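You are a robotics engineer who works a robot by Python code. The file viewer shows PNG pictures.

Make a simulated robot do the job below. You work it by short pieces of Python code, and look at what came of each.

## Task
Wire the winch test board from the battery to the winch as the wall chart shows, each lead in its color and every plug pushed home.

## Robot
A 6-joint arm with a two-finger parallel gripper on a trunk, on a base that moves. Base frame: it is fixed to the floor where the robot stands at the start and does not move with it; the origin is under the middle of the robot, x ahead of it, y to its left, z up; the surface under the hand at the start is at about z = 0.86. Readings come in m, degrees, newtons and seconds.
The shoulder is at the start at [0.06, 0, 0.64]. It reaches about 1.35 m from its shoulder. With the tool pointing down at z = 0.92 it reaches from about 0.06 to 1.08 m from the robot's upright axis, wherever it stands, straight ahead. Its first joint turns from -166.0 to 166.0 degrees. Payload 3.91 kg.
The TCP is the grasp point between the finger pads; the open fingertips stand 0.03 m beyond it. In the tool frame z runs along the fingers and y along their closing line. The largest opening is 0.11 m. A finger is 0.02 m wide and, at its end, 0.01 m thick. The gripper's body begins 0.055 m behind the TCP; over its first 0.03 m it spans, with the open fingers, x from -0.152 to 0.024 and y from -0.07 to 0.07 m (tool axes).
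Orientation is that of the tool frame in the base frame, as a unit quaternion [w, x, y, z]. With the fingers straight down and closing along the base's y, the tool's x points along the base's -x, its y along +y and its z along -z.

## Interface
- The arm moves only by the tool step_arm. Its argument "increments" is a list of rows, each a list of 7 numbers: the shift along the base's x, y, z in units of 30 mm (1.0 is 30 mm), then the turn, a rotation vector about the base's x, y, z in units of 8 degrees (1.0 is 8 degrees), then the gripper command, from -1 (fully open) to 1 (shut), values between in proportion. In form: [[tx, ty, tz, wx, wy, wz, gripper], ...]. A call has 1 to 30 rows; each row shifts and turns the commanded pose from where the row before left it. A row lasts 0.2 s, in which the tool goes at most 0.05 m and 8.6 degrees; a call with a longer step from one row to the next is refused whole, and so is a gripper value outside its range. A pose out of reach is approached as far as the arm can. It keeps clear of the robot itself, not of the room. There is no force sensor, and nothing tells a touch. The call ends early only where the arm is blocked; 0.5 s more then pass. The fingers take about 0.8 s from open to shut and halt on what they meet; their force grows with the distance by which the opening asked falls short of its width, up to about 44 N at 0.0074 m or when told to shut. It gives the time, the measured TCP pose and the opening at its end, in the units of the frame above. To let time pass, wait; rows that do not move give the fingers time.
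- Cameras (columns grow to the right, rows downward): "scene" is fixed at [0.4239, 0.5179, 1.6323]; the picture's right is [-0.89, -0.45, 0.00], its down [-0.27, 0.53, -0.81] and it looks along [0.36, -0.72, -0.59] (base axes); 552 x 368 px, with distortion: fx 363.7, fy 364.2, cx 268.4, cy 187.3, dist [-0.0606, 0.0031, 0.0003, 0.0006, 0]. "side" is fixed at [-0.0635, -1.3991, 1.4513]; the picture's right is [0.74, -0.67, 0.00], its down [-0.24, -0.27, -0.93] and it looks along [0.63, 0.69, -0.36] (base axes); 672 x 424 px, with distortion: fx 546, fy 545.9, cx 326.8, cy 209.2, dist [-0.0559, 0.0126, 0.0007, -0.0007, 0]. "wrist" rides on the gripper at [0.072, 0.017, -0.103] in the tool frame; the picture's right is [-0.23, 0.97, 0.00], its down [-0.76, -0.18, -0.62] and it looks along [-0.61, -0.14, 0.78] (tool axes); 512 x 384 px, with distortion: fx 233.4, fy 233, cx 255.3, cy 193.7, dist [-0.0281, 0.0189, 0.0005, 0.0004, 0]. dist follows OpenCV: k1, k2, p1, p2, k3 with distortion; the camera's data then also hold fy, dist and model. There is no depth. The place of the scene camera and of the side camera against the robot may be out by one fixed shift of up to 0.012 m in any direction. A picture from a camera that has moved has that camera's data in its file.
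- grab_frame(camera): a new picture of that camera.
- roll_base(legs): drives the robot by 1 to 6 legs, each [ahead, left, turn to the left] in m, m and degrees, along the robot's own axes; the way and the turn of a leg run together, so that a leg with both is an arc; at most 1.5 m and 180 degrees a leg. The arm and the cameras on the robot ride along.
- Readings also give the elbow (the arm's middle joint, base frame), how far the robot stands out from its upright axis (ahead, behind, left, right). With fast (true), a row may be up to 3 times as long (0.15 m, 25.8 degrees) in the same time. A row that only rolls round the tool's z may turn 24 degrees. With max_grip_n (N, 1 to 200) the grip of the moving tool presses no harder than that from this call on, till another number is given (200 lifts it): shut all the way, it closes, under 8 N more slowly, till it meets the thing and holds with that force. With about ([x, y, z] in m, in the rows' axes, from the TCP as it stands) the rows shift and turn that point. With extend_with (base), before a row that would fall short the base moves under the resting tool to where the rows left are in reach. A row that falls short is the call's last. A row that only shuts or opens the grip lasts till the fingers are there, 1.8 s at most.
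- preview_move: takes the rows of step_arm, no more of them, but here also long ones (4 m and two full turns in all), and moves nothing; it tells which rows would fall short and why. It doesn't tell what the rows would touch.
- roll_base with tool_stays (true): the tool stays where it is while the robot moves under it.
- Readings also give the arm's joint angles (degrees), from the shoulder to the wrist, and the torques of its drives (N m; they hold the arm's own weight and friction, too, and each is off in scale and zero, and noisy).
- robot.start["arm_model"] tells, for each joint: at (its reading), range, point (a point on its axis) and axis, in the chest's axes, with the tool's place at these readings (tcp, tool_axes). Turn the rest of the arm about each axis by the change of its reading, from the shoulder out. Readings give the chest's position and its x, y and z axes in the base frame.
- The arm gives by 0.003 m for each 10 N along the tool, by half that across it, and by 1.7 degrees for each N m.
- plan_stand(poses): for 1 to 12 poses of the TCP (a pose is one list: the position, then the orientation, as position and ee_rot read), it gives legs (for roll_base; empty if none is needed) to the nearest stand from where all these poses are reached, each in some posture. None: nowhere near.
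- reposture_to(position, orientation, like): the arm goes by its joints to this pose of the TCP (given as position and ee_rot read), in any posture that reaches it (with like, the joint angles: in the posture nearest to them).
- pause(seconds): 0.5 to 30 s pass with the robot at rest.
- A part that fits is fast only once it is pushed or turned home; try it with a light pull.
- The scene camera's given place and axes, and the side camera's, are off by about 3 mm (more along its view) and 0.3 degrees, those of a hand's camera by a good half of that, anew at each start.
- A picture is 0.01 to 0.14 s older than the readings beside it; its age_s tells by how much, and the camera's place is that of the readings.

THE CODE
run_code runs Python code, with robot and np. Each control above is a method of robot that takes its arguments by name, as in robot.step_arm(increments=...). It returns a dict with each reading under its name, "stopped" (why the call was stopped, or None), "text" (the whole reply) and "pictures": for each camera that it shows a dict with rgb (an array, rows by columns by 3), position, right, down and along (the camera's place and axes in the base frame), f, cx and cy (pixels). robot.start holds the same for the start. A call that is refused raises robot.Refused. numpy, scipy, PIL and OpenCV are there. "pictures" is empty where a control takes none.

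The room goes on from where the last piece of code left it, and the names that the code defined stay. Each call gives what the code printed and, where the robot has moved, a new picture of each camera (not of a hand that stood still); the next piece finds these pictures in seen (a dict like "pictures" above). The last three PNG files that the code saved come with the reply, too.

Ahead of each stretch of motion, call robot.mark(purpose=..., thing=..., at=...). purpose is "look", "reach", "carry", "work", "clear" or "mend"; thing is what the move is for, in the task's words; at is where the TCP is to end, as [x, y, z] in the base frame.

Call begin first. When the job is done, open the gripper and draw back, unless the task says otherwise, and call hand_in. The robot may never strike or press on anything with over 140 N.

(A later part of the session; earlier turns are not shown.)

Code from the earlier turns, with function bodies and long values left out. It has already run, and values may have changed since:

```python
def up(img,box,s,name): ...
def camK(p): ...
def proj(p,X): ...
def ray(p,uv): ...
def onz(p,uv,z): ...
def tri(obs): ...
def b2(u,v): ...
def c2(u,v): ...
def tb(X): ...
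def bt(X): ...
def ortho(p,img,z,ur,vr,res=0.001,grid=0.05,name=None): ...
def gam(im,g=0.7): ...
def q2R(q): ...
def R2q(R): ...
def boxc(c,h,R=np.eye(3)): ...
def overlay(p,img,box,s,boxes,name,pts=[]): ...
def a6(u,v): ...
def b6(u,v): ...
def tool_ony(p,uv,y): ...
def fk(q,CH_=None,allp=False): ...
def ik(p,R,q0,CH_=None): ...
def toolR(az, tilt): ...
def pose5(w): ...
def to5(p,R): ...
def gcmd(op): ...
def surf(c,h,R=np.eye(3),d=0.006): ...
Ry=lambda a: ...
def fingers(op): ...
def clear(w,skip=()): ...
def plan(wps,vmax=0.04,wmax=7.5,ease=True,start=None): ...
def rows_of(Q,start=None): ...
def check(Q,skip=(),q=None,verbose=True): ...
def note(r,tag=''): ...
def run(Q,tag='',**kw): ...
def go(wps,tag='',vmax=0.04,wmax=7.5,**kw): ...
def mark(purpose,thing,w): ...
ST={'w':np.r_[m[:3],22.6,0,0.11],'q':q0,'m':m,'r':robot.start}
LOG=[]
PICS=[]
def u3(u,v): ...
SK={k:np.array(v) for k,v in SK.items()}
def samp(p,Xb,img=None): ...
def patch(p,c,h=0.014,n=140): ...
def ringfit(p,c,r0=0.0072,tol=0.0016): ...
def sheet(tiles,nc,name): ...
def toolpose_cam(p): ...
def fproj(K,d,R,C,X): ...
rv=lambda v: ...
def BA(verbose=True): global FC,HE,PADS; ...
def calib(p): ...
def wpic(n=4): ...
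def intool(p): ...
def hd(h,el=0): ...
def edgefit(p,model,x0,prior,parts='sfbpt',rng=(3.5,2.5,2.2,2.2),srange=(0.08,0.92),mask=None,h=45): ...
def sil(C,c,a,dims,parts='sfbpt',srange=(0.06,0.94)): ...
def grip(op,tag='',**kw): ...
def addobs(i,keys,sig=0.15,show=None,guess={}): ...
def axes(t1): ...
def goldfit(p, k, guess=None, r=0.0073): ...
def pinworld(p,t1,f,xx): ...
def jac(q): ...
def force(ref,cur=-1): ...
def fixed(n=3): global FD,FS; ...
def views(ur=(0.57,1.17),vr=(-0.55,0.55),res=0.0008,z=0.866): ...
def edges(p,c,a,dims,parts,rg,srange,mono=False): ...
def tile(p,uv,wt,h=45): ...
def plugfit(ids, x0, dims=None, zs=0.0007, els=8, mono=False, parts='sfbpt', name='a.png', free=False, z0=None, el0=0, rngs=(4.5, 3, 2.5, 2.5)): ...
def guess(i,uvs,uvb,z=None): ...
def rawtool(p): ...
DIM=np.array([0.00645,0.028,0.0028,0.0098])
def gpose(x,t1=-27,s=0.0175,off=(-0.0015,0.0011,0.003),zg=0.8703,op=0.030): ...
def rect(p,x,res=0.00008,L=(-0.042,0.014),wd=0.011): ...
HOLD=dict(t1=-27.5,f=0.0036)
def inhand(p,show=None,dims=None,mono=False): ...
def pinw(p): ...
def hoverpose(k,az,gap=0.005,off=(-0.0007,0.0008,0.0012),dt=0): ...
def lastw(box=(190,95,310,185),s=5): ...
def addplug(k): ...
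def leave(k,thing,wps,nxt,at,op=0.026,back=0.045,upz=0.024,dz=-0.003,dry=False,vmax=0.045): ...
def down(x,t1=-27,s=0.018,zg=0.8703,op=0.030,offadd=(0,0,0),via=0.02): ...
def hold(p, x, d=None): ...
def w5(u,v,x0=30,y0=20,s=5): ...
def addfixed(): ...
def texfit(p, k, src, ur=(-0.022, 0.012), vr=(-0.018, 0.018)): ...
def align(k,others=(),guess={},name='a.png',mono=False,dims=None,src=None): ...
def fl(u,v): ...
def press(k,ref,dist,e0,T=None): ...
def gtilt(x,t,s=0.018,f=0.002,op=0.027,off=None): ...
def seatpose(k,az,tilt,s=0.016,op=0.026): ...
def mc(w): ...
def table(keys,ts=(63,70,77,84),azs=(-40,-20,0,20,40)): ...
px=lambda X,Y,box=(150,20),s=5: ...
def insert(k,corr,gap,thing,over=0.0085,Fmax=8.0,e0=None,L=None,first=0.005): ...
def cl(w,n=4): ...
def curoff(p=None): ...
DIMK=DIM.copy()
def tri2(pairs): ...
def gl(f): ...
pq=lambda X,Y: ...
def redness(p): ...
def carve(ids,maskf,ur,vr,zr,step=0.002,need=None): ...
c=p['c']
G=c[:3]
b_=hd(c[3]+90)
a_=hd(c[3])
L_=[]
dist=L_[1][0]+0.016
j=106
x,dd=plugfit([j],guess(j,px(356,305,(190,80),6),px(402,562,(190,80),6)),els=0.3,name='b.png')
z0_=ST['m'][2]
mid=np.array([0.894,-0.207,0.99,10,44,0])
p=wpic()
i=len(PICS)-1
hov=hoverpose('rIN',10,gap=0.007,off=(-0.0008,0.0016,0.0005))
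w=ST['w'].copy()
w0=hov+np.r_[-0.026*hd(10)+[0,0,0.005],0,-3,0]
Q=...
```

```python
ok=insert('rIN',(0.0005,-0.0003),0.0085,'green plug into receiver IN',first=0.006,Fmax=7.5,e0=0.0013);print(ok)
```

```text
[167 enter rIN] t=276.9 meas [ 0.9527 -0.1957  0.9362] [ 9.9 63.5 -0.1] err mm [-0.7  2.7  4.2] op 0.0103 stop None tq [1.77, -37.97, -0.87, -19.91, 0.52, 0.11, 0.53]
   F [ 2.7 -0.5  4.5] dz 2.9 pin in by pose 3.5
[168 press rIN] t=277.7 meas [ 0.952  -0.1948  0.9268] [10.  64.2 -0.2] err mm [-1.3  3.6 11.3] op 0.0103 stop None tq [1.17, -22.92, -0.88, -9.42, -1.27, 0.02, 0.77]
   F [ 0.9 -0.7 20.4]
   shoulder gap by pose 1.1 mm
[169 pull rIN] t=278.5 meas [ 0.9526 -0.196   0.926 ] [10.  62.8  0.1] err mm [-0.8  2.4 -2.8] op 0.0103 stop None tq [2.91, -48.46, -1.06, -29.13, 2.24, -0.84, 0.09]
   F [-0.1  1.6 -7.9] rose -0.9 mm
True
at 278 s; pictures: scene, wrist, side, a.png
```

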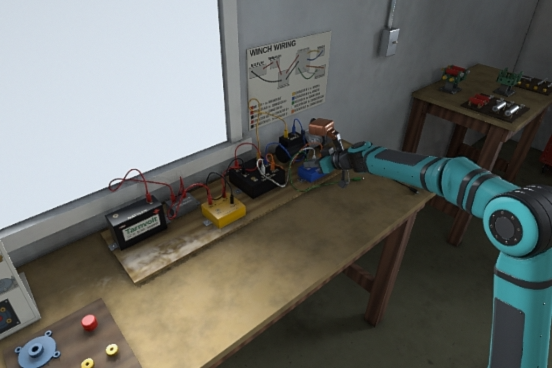

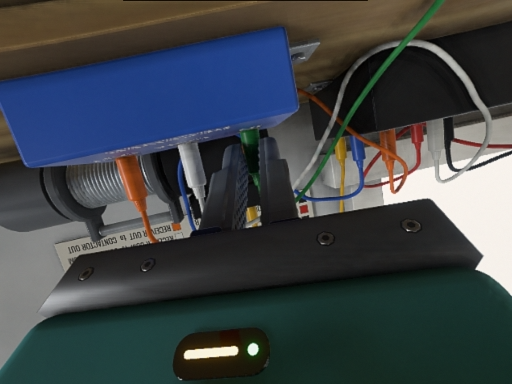

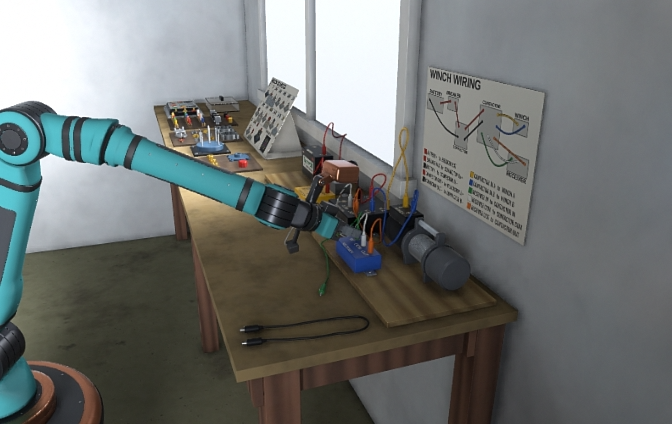

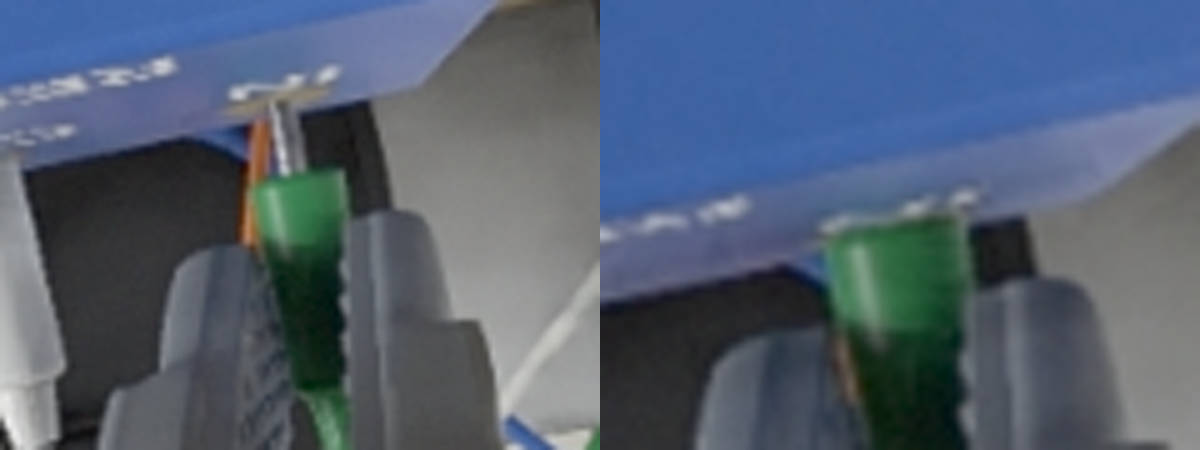

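```python
addplug('rIN');views((0.70,1.0),(-0.45,0.0),0.0004)
```

```text
at 278 s; pictures: a.png, b.png
```

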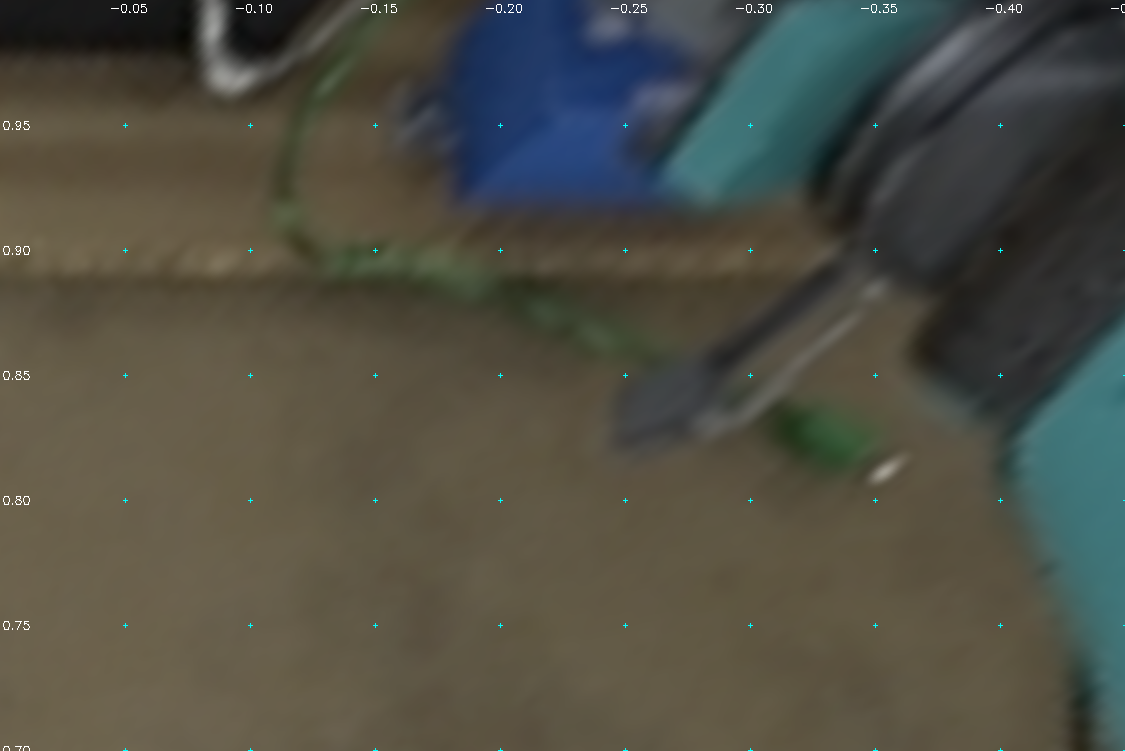

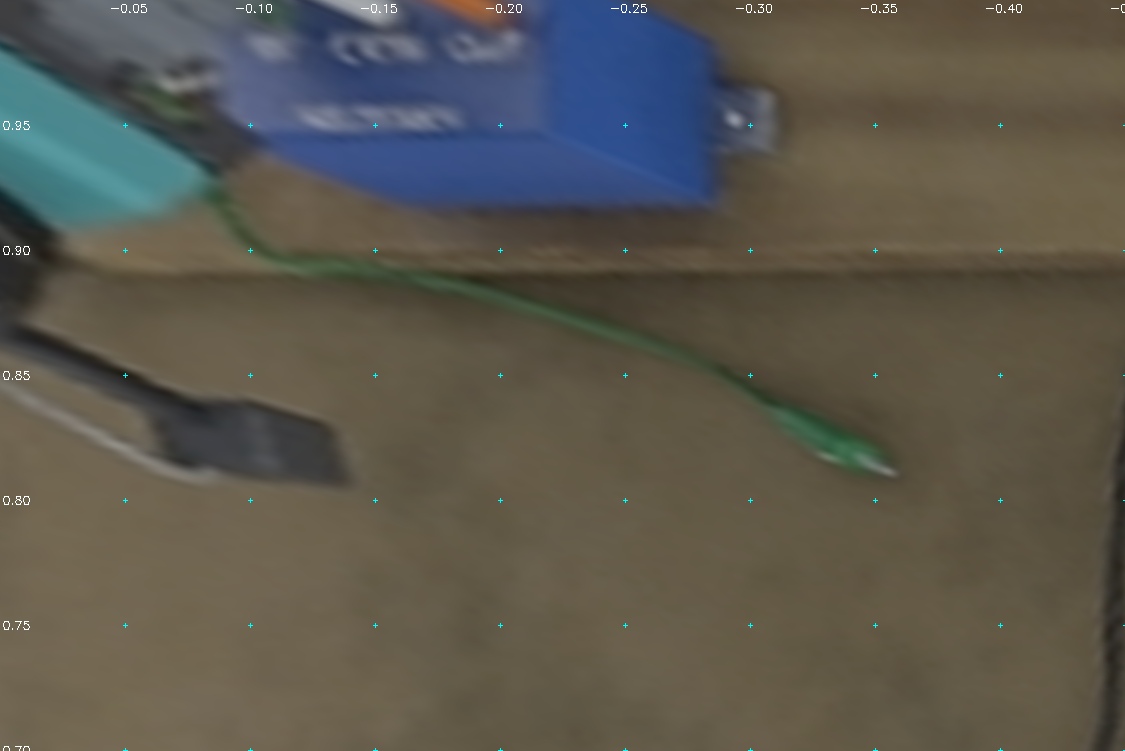

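```python
for t in(-26,-20,-15,-10):
    print(t,[(az,[c for c in cl([0.8275,-0.327,0.8703,az,t,0.028],5) if c[1]!='fing'][0]) for az in(60,66,72,78,84)])
table(['cIN'],ts=(64,70,75),azs=(-25,-15,0,15,25))
```

```text
-26 [(60, (-18, 'brk', 'recv')), (66, (-10, 'brk', 'recv')), (72, (1, 'brk', 'recv')), (78, (12, 'brk', 'board')), (84, (22, 'brk', 'board'))]
-20 [(60, (-7, 'brk', 'recv')), (66, (-5, 'brk', 'recv')), (72, (6, 'brk', 'recv')), (78, (21, 'brk', 'recv')), (84, (32, 'body', 'recv'))]
-15 [(60, (6, 'brk', 'recv')), (66, (6, 'brk', 'recv')), (72, (11, 'brk', 'recv')), (78, (24, 'brk', 'recv')), (84, (36, 'body', 'recv'))]
-10 [(60, (18, 'brk', 'recv')), (66, (18, 'brk', 'recv')), (72, (21, 'brk', 'recv')), (78, (30, 'brk', 'recv')), (84, (40, 'body', 'recv'))]
cIN
  t 64 -25:  14 fing/pcCOM | -15:  14 fing/pcCOM | 0:  14 fing/pcCOM | 15:   6 fing/pcCOM | 25:   3 fing/pcCOM
  t 70 -25:  14 body/pOUT- | -15:  14 fing/pcCOM | 0:  14 fing/pcCOM | 15:   7 fing/pcCOM | 25:   3 fing/pcCOM
  t 75 -25:  13 body/pOUT- | -15:  14 fing/pcCOM | 0:  14 fing/pcCOM | 15:   8 fing/pcCOM | 25:   3 fing/pcCOM
at 278 s; pictures: none, as the robot has not moved
```

```python
view=np.array([0.829,-0.322,0.938,72,-6,0.03])
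wps=[np.array([0.862,-0.235,1.0,28,38,0.028]),np.array([0.835,-0.305,0.98,62,8,0.03]),view]
leave('rIN','green plug in receiver IN',wps,'green lead tail plug',np.array([0.8275,-0.327,0.8703,74,-23,0.03]),op=0.021,dz=-0.003,upz=0.026,back=0.048)
p=wpic();up(gam(p['rgb'],.7),(150,20,370,185),5,'a.png')
```

```text
15 rows; clearance [((0.0085, 0), ('fing', 'prIN')), ((0.0095, 0), ('fing', 'prCOM')), ((0.0166, 0), ('fing', 'recv')), ((0.0465, 0), ('cam', 'table')), ((0.0569, 1), ('fing', 'prOUT'))] 
  q end [ 45.  25.   0.  68.  -6.  86. -94.] max dq [ 2.  3.  0.  5. 14.  9. 11.]
[170 open] t=279.2 meas [ 0.9533 -0.1968  0.9262] [10.  63.2  0.1] err mm [-0.   1.6  0.5] op 0.0212 stop None tq [-0.17, -41.03, -0.91, -23.08, 1.09, -0.2, 0.48]
[171 view] t=282.7 meas [ 0.8287 -0.3197  0.9393] [72.1 -6.   0.2] err mm [-0.3  2.3  1.3] op 0.0295 stop None tq [0.17, -47.7, -0.83, -23.78, 0.48, 0.04, 0.47]
pic 109
   cam-cmd [-0.7  2.1  2.2] [0.14 0.04 0.16]
at 283 s; pictures: scene, wrist, side, a.png
```

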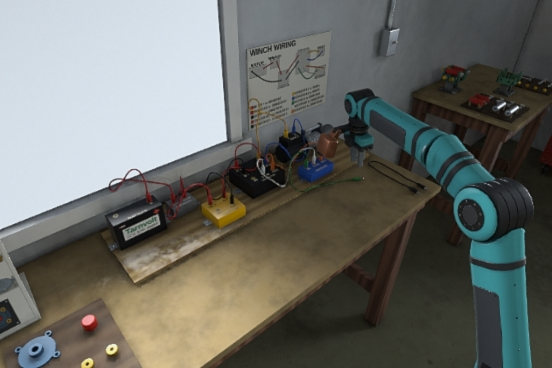

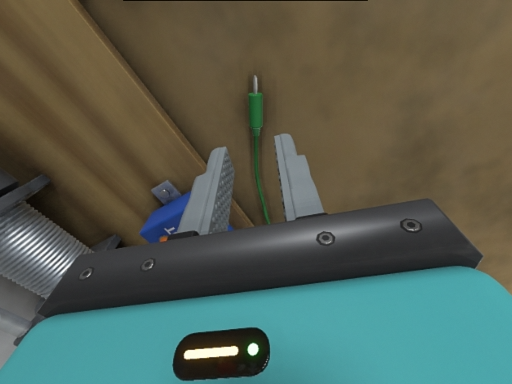

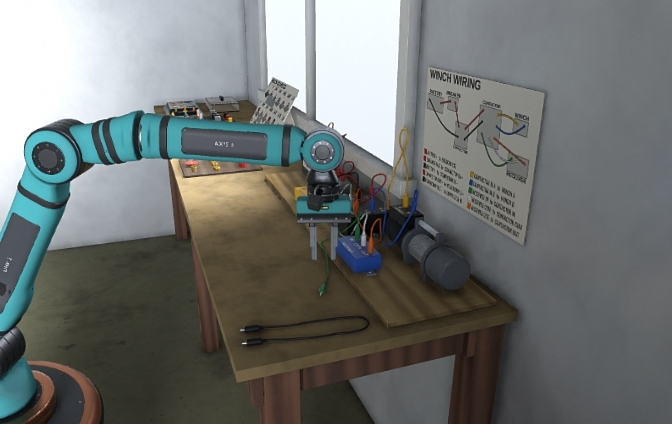

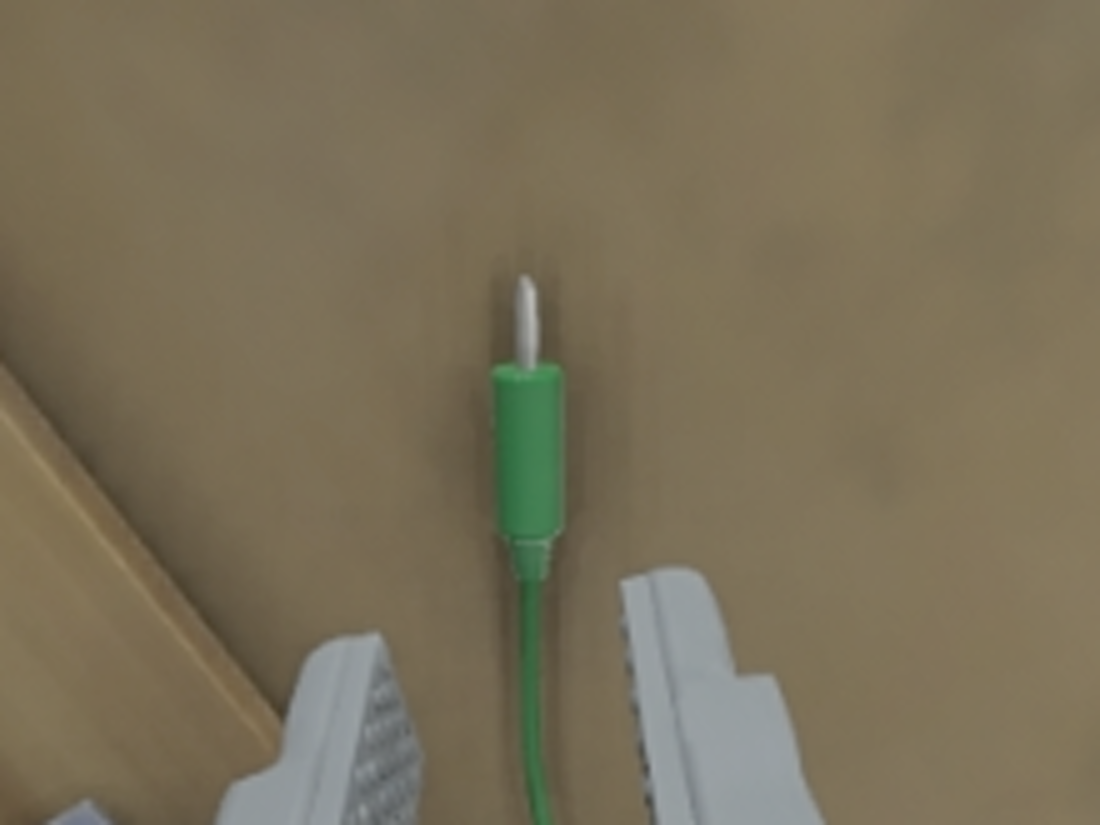

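```python
i=109
x1,dd=plugfit([i],guess(i,px(528,370),px(531,535)),els=0.3,name=None);print(x1)
off=np.array([-0.0008,0.0012,0.0012])
w=gpose(x1,-22,0.0165,off,0.8700,0.028);w[3]=74.5;print(w,cl(w+np.r_[off,0,0,0]))
Q=plan([w+[0,0,0.02,0,4,0],w],vmax=0.025,wmax=7);check(Q);run(Q,'at');print(force(len(LOG)-2));p=wpic();j=len(PICS)-1
x,dd=plugfit([i,j],x1,els=0.3);hold(p,x,dd[1]*[1,1,0])
```

```text
plug [ 0.8151 -0.3419  0.8656] head -120.1 el -0.0 sd [0.5 0.5 0.8 0.3 0.3] dims [ 5.59 27.53  1.85 13.96] d [-0.  -0.  -0.2] res 0.03
[   0.8151   -0.3419    0.8656 -120.0764   -0.003 ]
[  0.8242  -0.3289   0.8688  74.5    -22.       0.028 ] [(2, 'fing', 'table'), (15, 'brk', 'recv'), (22, 'brk', 'board'), (29, 'body', 'recv')]
5 rows; clearance [((0.0004, 4), ('fing', 'table')), ((0.0134, 4), ('brk', 'recv')), ((0.021, 4), ('brk', 'board')), ((0.0278, 4), ('body', 'recv')), ((0.046, 2), ('fing', 'board'))] 
  q end [ 41.  25.   0.  78. -23.  77. -88.] max dq [1. 0. 0. 3. 5. 3. 2.]
[172 at] t=284.2 meas [ 0.823  -0.3264  0.8685] [ 74.3 -22.1  -0.1] err mm [-1.2  2.5 -0.3] op 0.0295 stop None tq [0.94, -48.92, -1.41, -23.33, 0.05, -0.09, 0.4]
[ 0.9  0.8 -0.8]
pic 110
   cam-cmd [-0.8  2.4  0.5] [-0.11 -0.12 -0.11]
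plug [ 0.8149 -0.3419  0.8657] head -120.0 el -0.0 sd [0.4 0.4 0.8 0.2 0.3] dims [ 5.63 27.54  1.76 13.91] d [ 0.2 -0.  -0.3 -0.2  0.   0.1] res 0.05
hold t1 -22.1 f 3.6 s 17.2 y 4.3 yaw 14.3
at 284 s; pictures: scene, wrist, side, a.png
```

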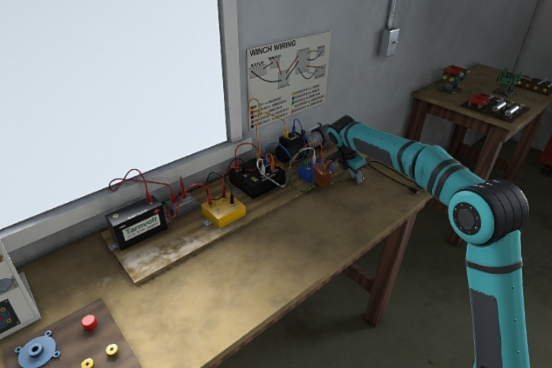

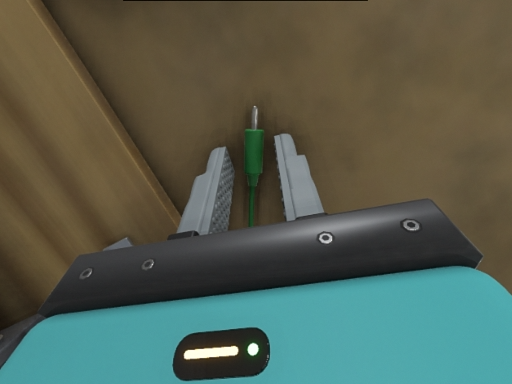

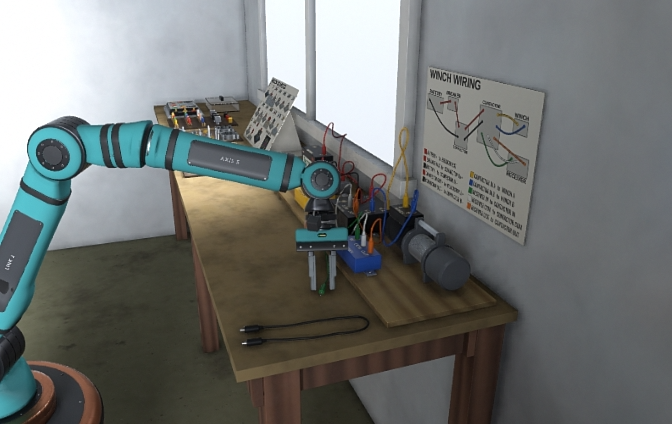

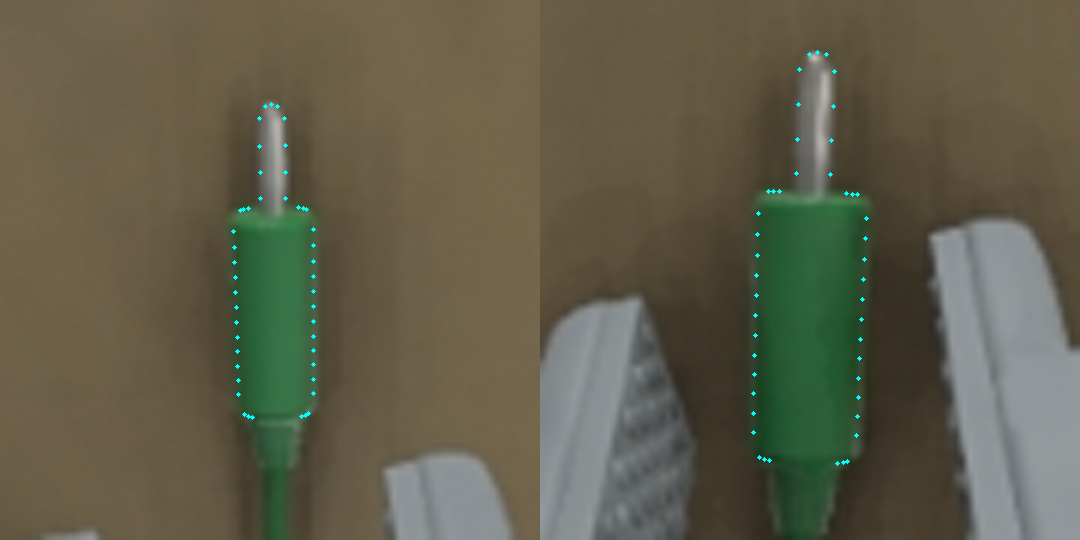

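```python
grip(0,'close');p=wpic();j=len(PICS)-1
xg=np.r_[p['c'][:3]-0.017*hd(p['c'][3]),p['c'][3]+180,0];xg[2]=0.866
x,dd=plugfit([j],xg,els=0.3,parts='fpt',name='a.png');hold(p,x);t=inhand(p);sheet([t],1,'b.png')
up(gam(FS['rgb'],.7),(225,135,325,200),10,'c.png')
```

```text
[173 close] t=284.7 meas [ 0.824  -0.3265  0.8692] [ 74.3 -22.1  -0.1] err mm [-0.2  2.3  0.4] op 0.01 stop None tq [1.05, -46.7, -1.28, -22.74, 0.05, 0.0, 0.56]
pic 111
   cam-cmd [0.1 2.4 0.9] [-0.15 -0.09 -0.05]
plug [ 0.819  -0.3443  0.866 ] head 252.8 el 0.0 sd [0.5 0.5 0.7 0.8 0.3] dims [ 6.1  28.    1.69 13.77] d [-0. -0. -0.] res 0.02
hold t1 -22.1 f 3.8 s 18.6 y 0.2 yaw 1.5
in hand s 18.6 y 0.3
at 285 s; pictures: scene, wrist, side, a.png, b.png, c.png
```

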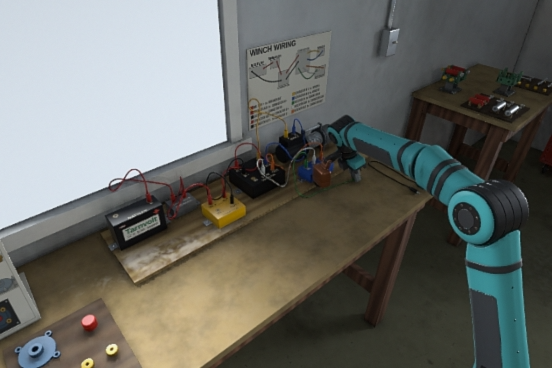

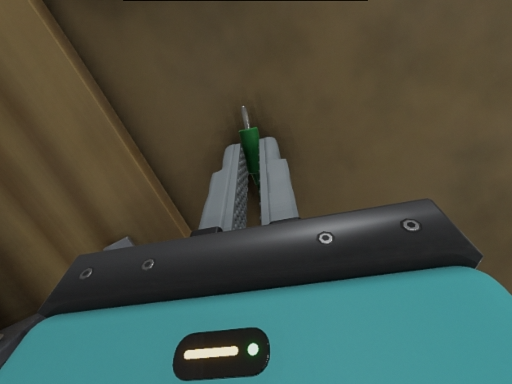

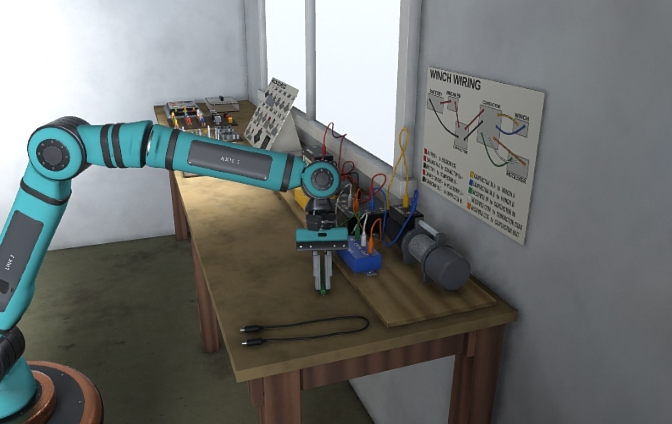

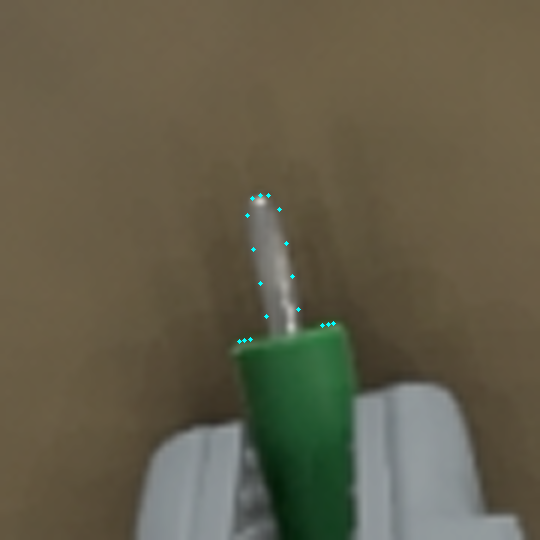

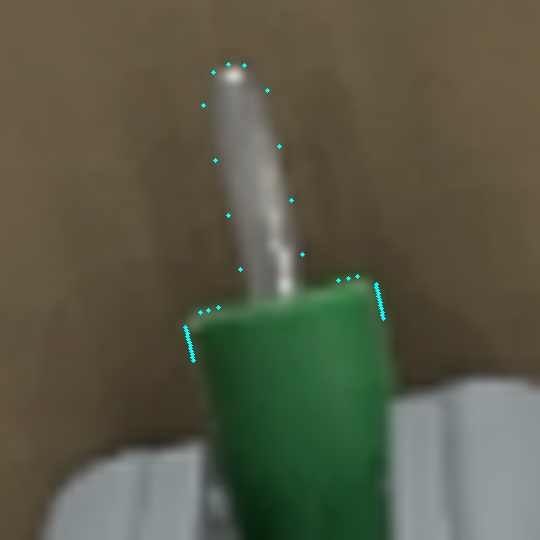

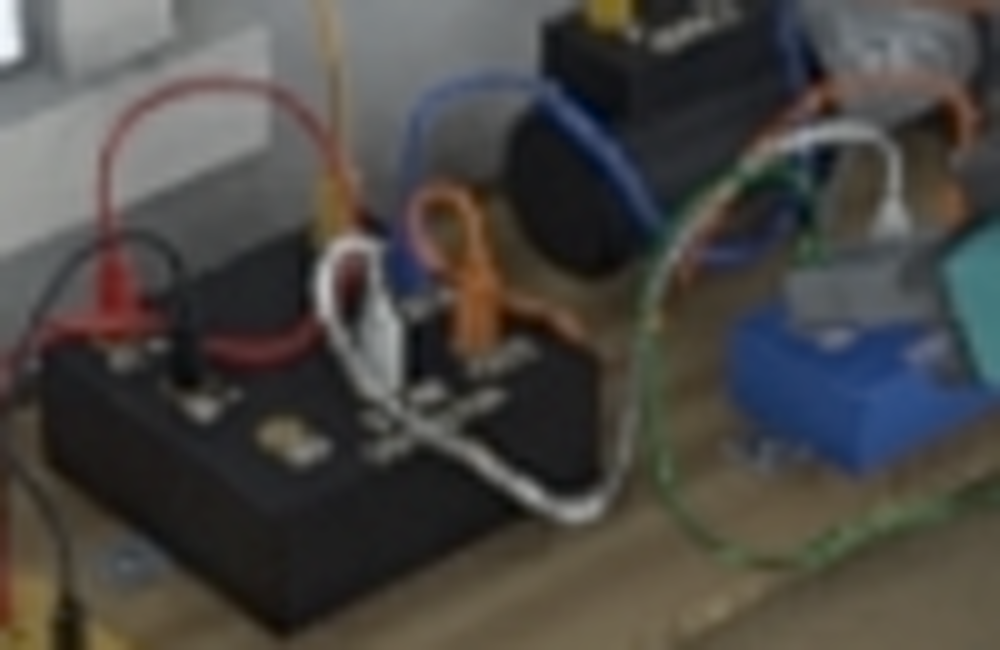

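```python
HOLD['f']=0.0038
w=ST['w'].copy();mid=np.array([0.935,0.034,1.008,-15,47,0])
Q=plan([w+[-0.004,0.002,0.035,0,5,0],np.array([0.80,-0.24,0.985,54,2,0]),np.array([0.815,-0.06,1.02,16,26,0]),mid],vmax=0.042);check(Q)
mark('carry','green lead plug to contactor IN',seatpose('cIN',-15,68));run(Q,'midcIN');p=wpic();i=len(PICS)-1
inhand(p)
overlay(p,gam(p['rgb']),(100,10,400,235),4,[],'a.png',[bt(SK[k]) for k in('cIN',)])
```

```text
18 rows; clearance [((0.0185, 0), ('fing', 'table')), ((0.0217, 0), ('brk', 'recv')), ((0.0449, 0), ('brk', 'board')), ((0.0478, 0), ('body', 'recv')), ((0.0652, 1), ('brk', 'prIN'))] 
  q end [ 18.  12.   0.  87. -24.  38.  33.] max dq [ 3.  2.  0.  3.  9.  6. 13.]
[174 midcIN] t=289.0 meas [0.9321 0.0359 1.0095] [-15.1  46.9   0.1] err mm [-2.9  1.9  1.5] op 0.01 stop None tq [1.09, -36.53, -1.72, -24.4, -0.03, -1.06, 0.43]
pic 112
   cam-cmd [-2.9  1.3  2.3] [-0.04 -0.04  0.08]
in hand s 18.4 y -0.0
at 289 s; pictures: scene, wrist, side, a.png
```

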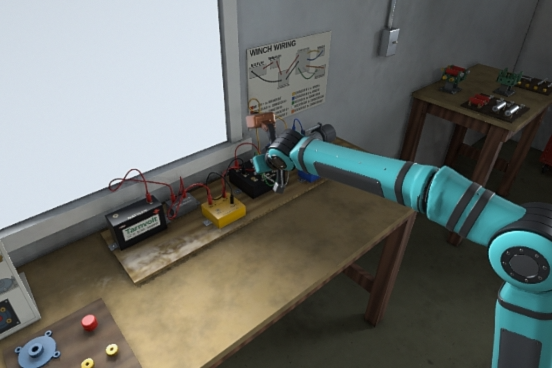

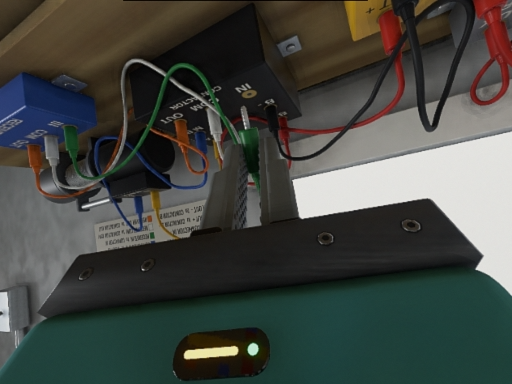

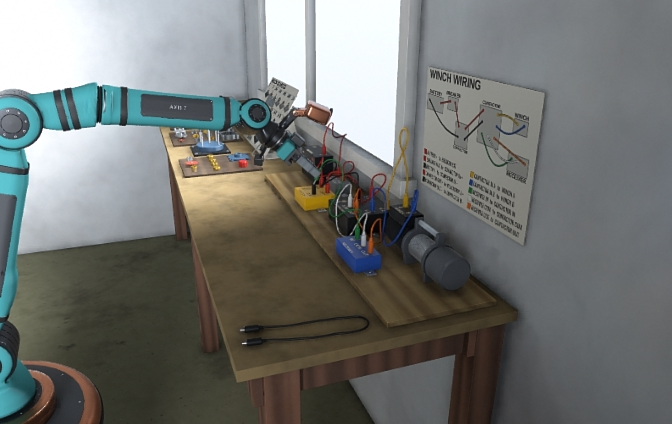

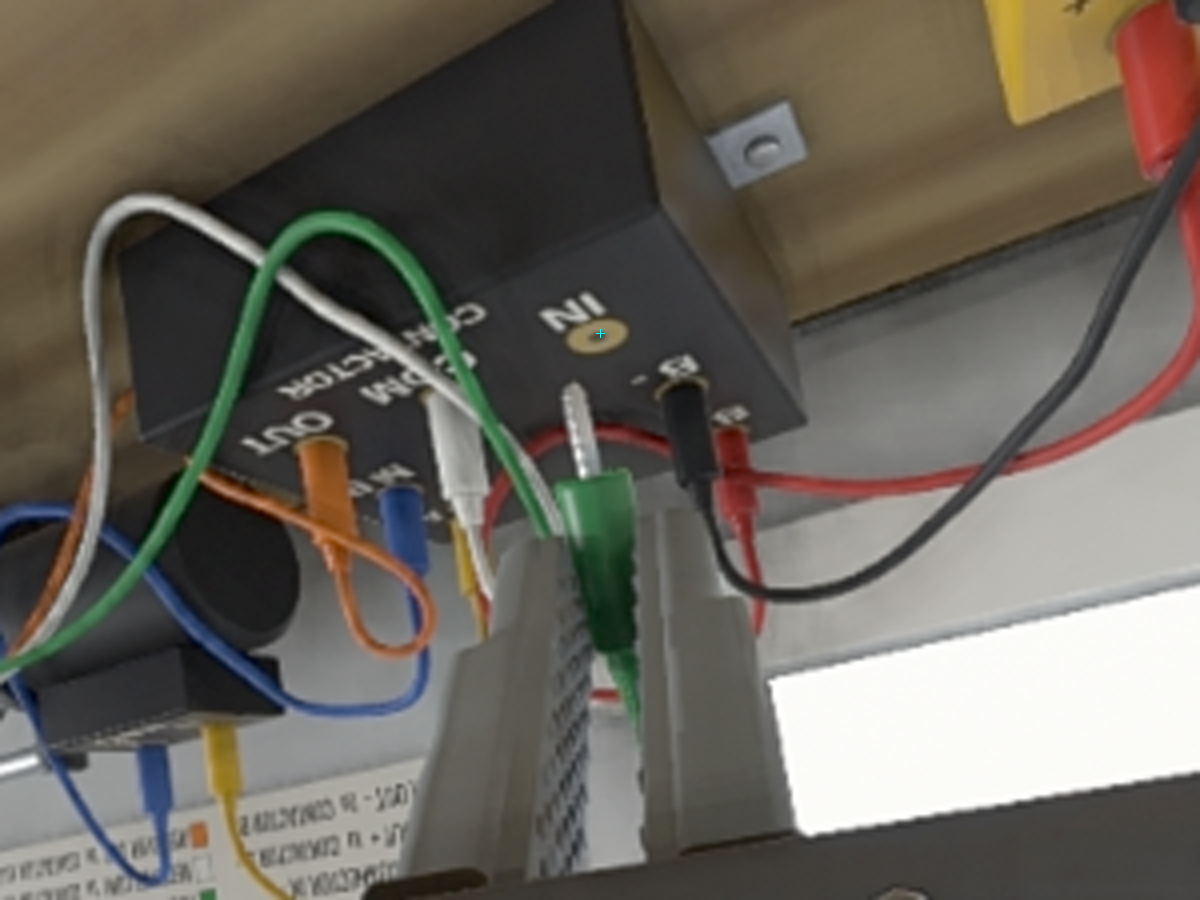

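```python
addobs(i,['cIN']);BA(False)
hov=hoverpose('cIN',-15,gap=0.0065,off=(-0.0008,0.0008,0.0005));print(hov)
w=ST['w'].copy();w0=hov+np.r_[-0.018*hd(-15)+[0,0.002,0.006],0,-3,0]
Q=np.vstack([[w+(w0-w)*np.array([f,f,g,h,h,0]) for f,g,h in((0.15,0.15,0.25),(0.4,0.42,0.55),(0.7,0.73,0.8),(1,1,1))],[w0+(hov-w0)*np.array([f,f,g,g,g,0]) for f,g in((0.6,0.6),(1,1))]]);check(Q)
run(Q,'hovcIN');wpic();d=align('cIN')
```

```text
112 cIN d mm [ 0.7 -1.3  0. ] r 7.43 e 0.06
[  1.0015   0.0144   0.9657 -15.      67.9091   0.    ]
6 rows; clearance [((0.0199, 5), ('fing', 'pcCOM')), ((0.0275, 5), ('fing', 'cont')), ((0.0293, 5), ('fing', 'pB-')), ((0.0391, 5), ('body', 'pOUT-')), ((0.0932, 0), ('fing', 'pOUT-'))] 
  q end [ 19.  16.   0.  94. -80.  18.  87.] max dq [ 0.  1.  0.  2. 14.  6. 14.]
[175 hovcIN] t=290.6 meas [1.0006 0.0187 0.9664] [-15.   67.9   0.1] err mm [-0.9  4.3  0.7] op 0.01 stop None tq [0.27, -41.08, -1.08, -23.73, -0.01, -0.12, 0.4]
pic 113
   cam-cmd [-1.   3.8  0.8] [-0.04 -0.03  0.12]
in hand s 18.3 y 0.0
cIN [235.8  94.2] [ 0.9 -0.9]
socket [1.0045 0.0142 0.9273] tip-socket mm [-0.4  2.6  7.2] fwd -1.1 left 2.4 axis [ 0.     0.002 -1.   ]
at 291 s; pictures: scene, wrist, side, a.png
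```

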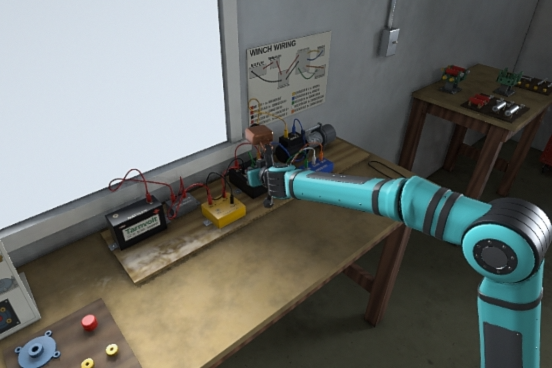

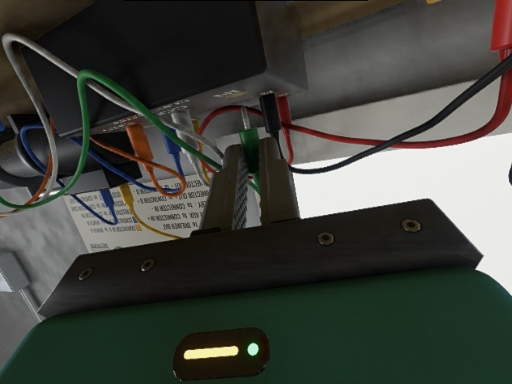

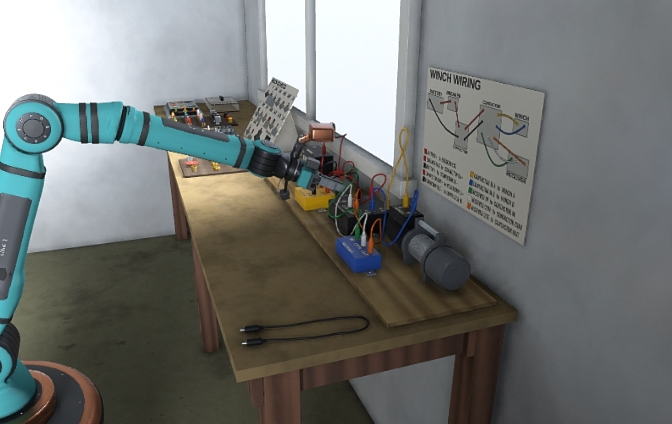

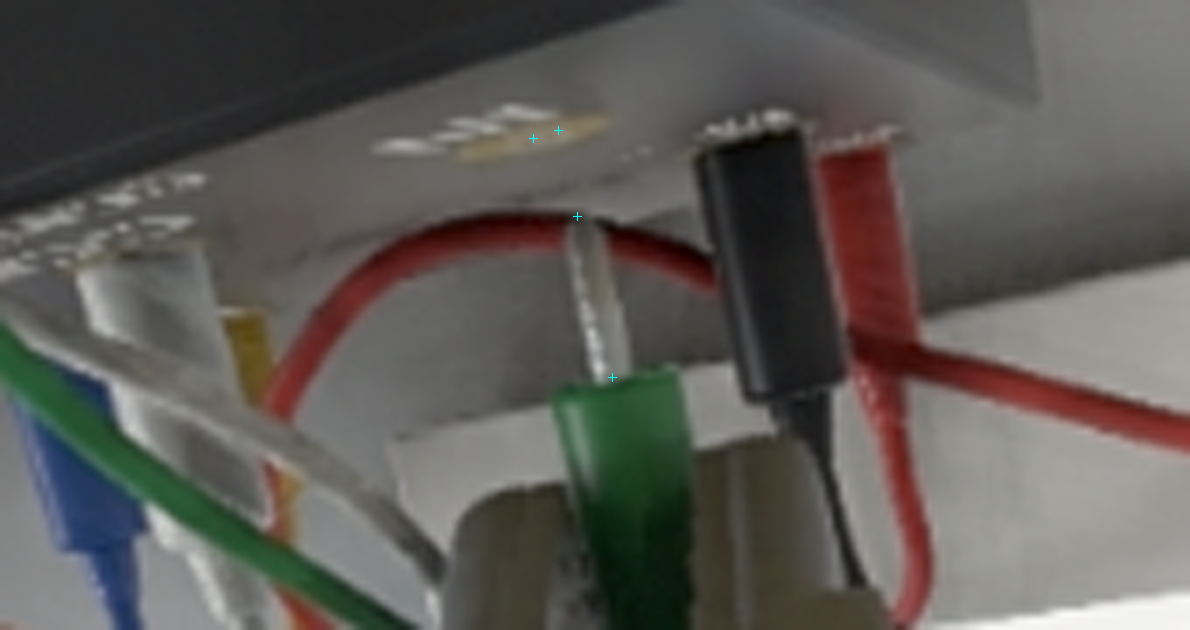

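```python
w=ST['w'].copy()
run(np.array([w+[0.0001,-0.0016,-0.0025,0,0,0],w+[0.0001,-0.0016,-0.0046,0,0,0]]),'hovcIN2');wpic();d=align('cIN')
```

```text
[176 hovcIN2] t=291.3 meas [0.999  0.0146 0.9619] [-15.   67.8   0.1] err mm [-2.6  1.9  0.9] op 0.01 stop None tq [1.53, -40.45, -0.86, -24.34, 0.07, -0.29, 0.42]
pic 114
   cam-cmd [-2.1  2.1  1.9] [-0.08 -0.13  0.08]
in hand s 18.2 y -0.0
cIN [242. 101.] [0.  1.4]
socket [1.0044 0.0142 0.9274] tip-socket mm [-1.4 -0.1  2.9] fwd -1.3 left -0.5 axis [-0.002  0.002 -1.   ]
at 291 s; pictures: scene, wrist, side, a.png
```

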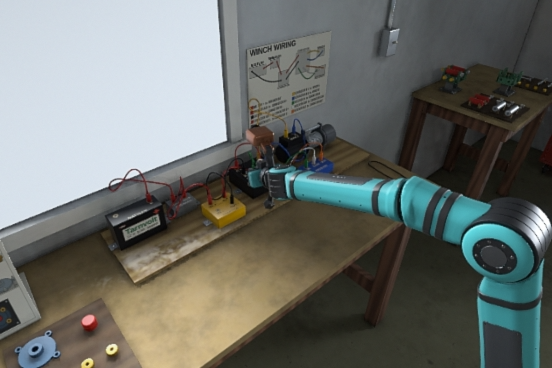

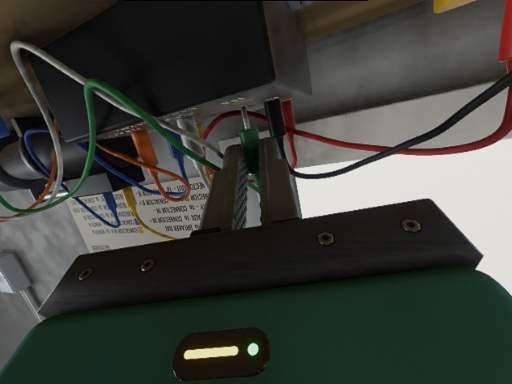

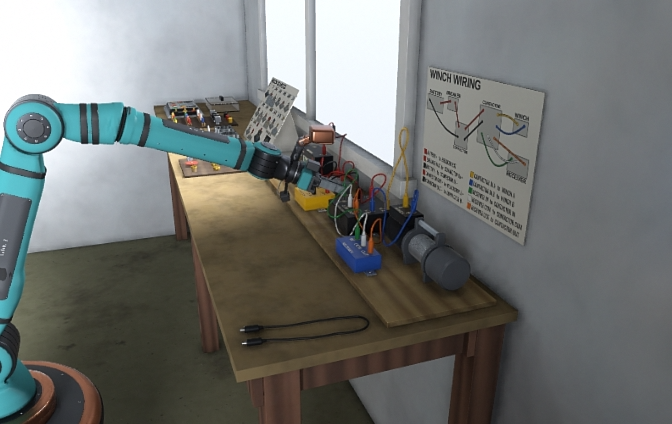

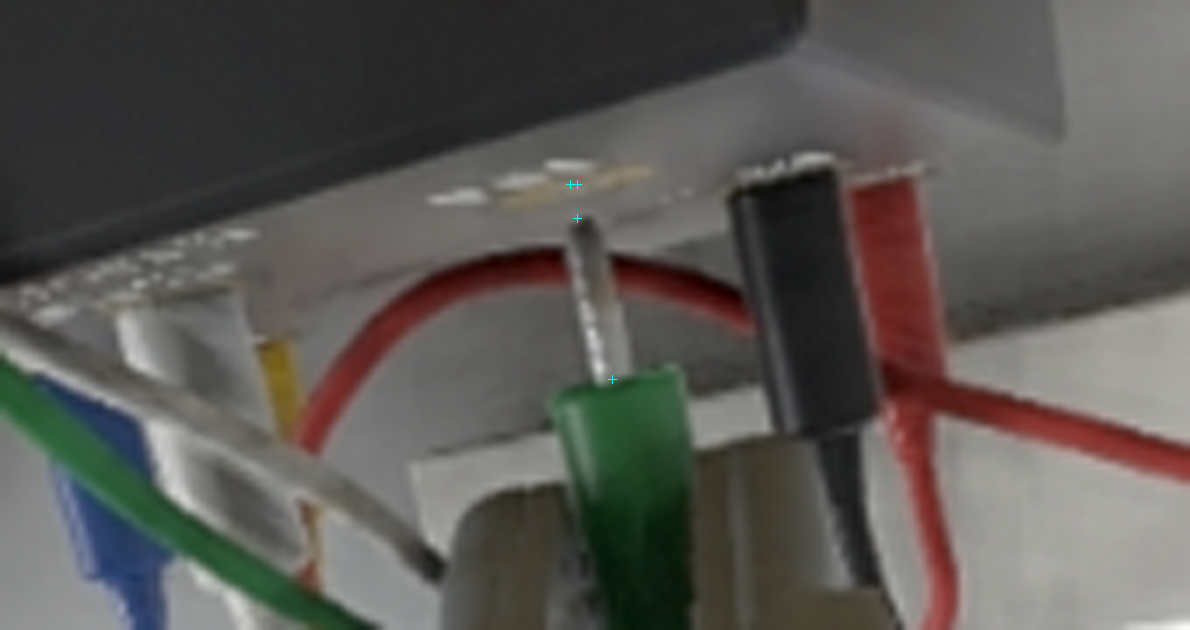

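```python
ok=insert('cIN',(0.0005,0.0),0.0034,'green plug into contactor IN',first=0.006,Fmax=7.5,e0=0.0014);print(ok)
```

```text
[177 enter cIN] t=292.2 meas [1.001  0.0151 0.955 ] [-15.3  68.2   0. ] err mm [-1.1  2.3  3.3] op 0.01 stop None tq [-0.68, -37.58, -1.36, -20.5, 0.56, -0.39, 0.25]
   F [ 3.8 -2.2  4.2] dz 1.9 pin in by pose 4.4
[178 press cIN] t=293.1 meas [1.001  0.0148 0.9447] [-15.1  68.9   0.1] err mm [-1.1  2.   9.4] op 0.01 stop None tq [-2.41, -27.91, -1.4, -12.09, 1.28, -0.76, 0.43]
   F [ 6.2 -3.8 15.1]
   shoulder gap by pose -0.8 mm
[179 pull cIN] t=293.9 meas [1.0017 0.0156 0.9447] [-15.1  67.6   0.1] err mm [-0.4  2.9 -1.4] op 0.01 stop None tq [1.89, -45.97, -0.77, -27.14, -0.67, 0.12, 0.81]
   F [ 2.8  0.5 -5. ] rose 0.0 mm
True
at 294 s; pictures: scene, wrist, side, a.png
```

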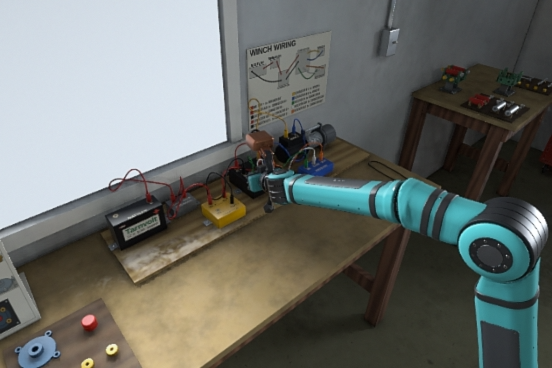

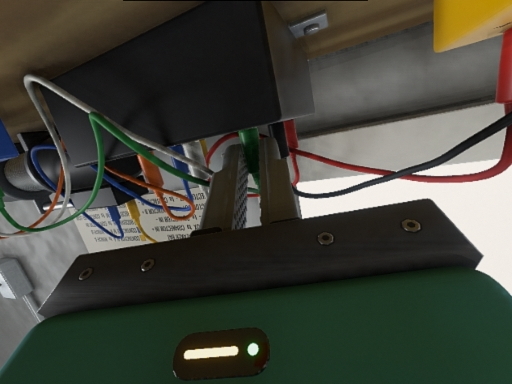

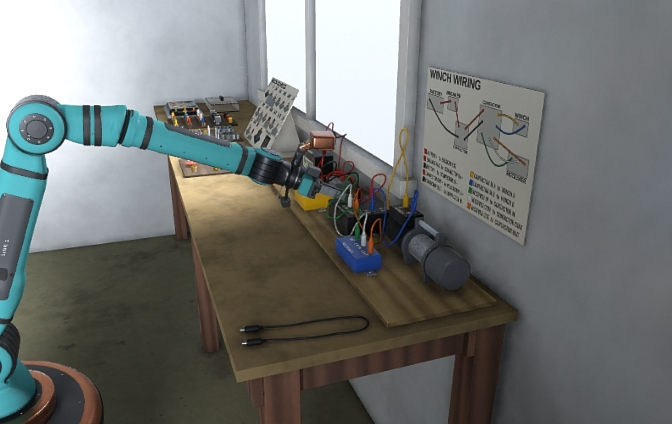

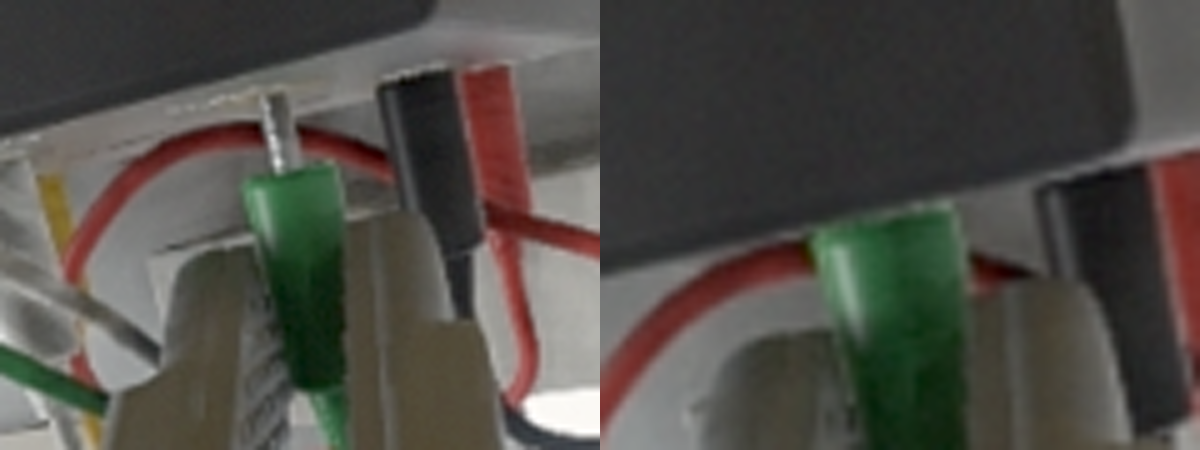

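```python
DIM[:]=DIMK
view=np.array([0.66,-0.433,0.935,2,-8,0.026])
wps=[np.array([0.86,0.0,1.02,-12,48,0.026]),np.array([0.70,-0.35,0.995,0,8,0.026]),view]
leave('cIN','green plug in contactor IN',wps,'black lead plug',np.array([0.652,-0.433,0.8703,2,-27,0.026]),op=0.022,dz=-0.002,upz=0.024,back=0.05,vmax=0.045)
p=wpic();up(gam(p['rgb'],0.7),(150,20,370,185),5,'a.png')
```

```text
17 rows; clearance [((0.0072, 0), ('fing', 'pcIN')), ((0.014, 0), ('fing', 'cont')), ((0.0226, 0), ('fing', 'pcCOM')), ((0.0378, 0), ('body', 'pOUT-')), ((0.0687, 16), ('fing', 'table'))] 
  q end [ 58.  19.   0.  79.  -5.  89. -37.] max dq [ 4.  4.  0.  3. 24.  8. 24.]
[180 open] t=294.8 meas [1.0011 0.0154 0.9454] [-15.1  68.   -0.1] err mm [-1.   2.7  1.3] op 0.0222 stop None tq [0.89, -40.95, -1.43, -24.19, -0.08, 0.13, 0.5]
[181 view] t=298.9 meas [ 0.6586 -0.4312  0.9363] [ 1.7 -8.1 -0.1] err mm [-1.4  1.8  1.3] op 0.0262 stop None tq [0.7, -42.0, -0.87, -23.44, 0.29, -0.03, 0.5]
pic 115
   cam-cmd [-1.1  2.1  2. ] [-0.31 -0.15 -0.12]
at 299 s; pictures: scene, wrist, side, a.png
```

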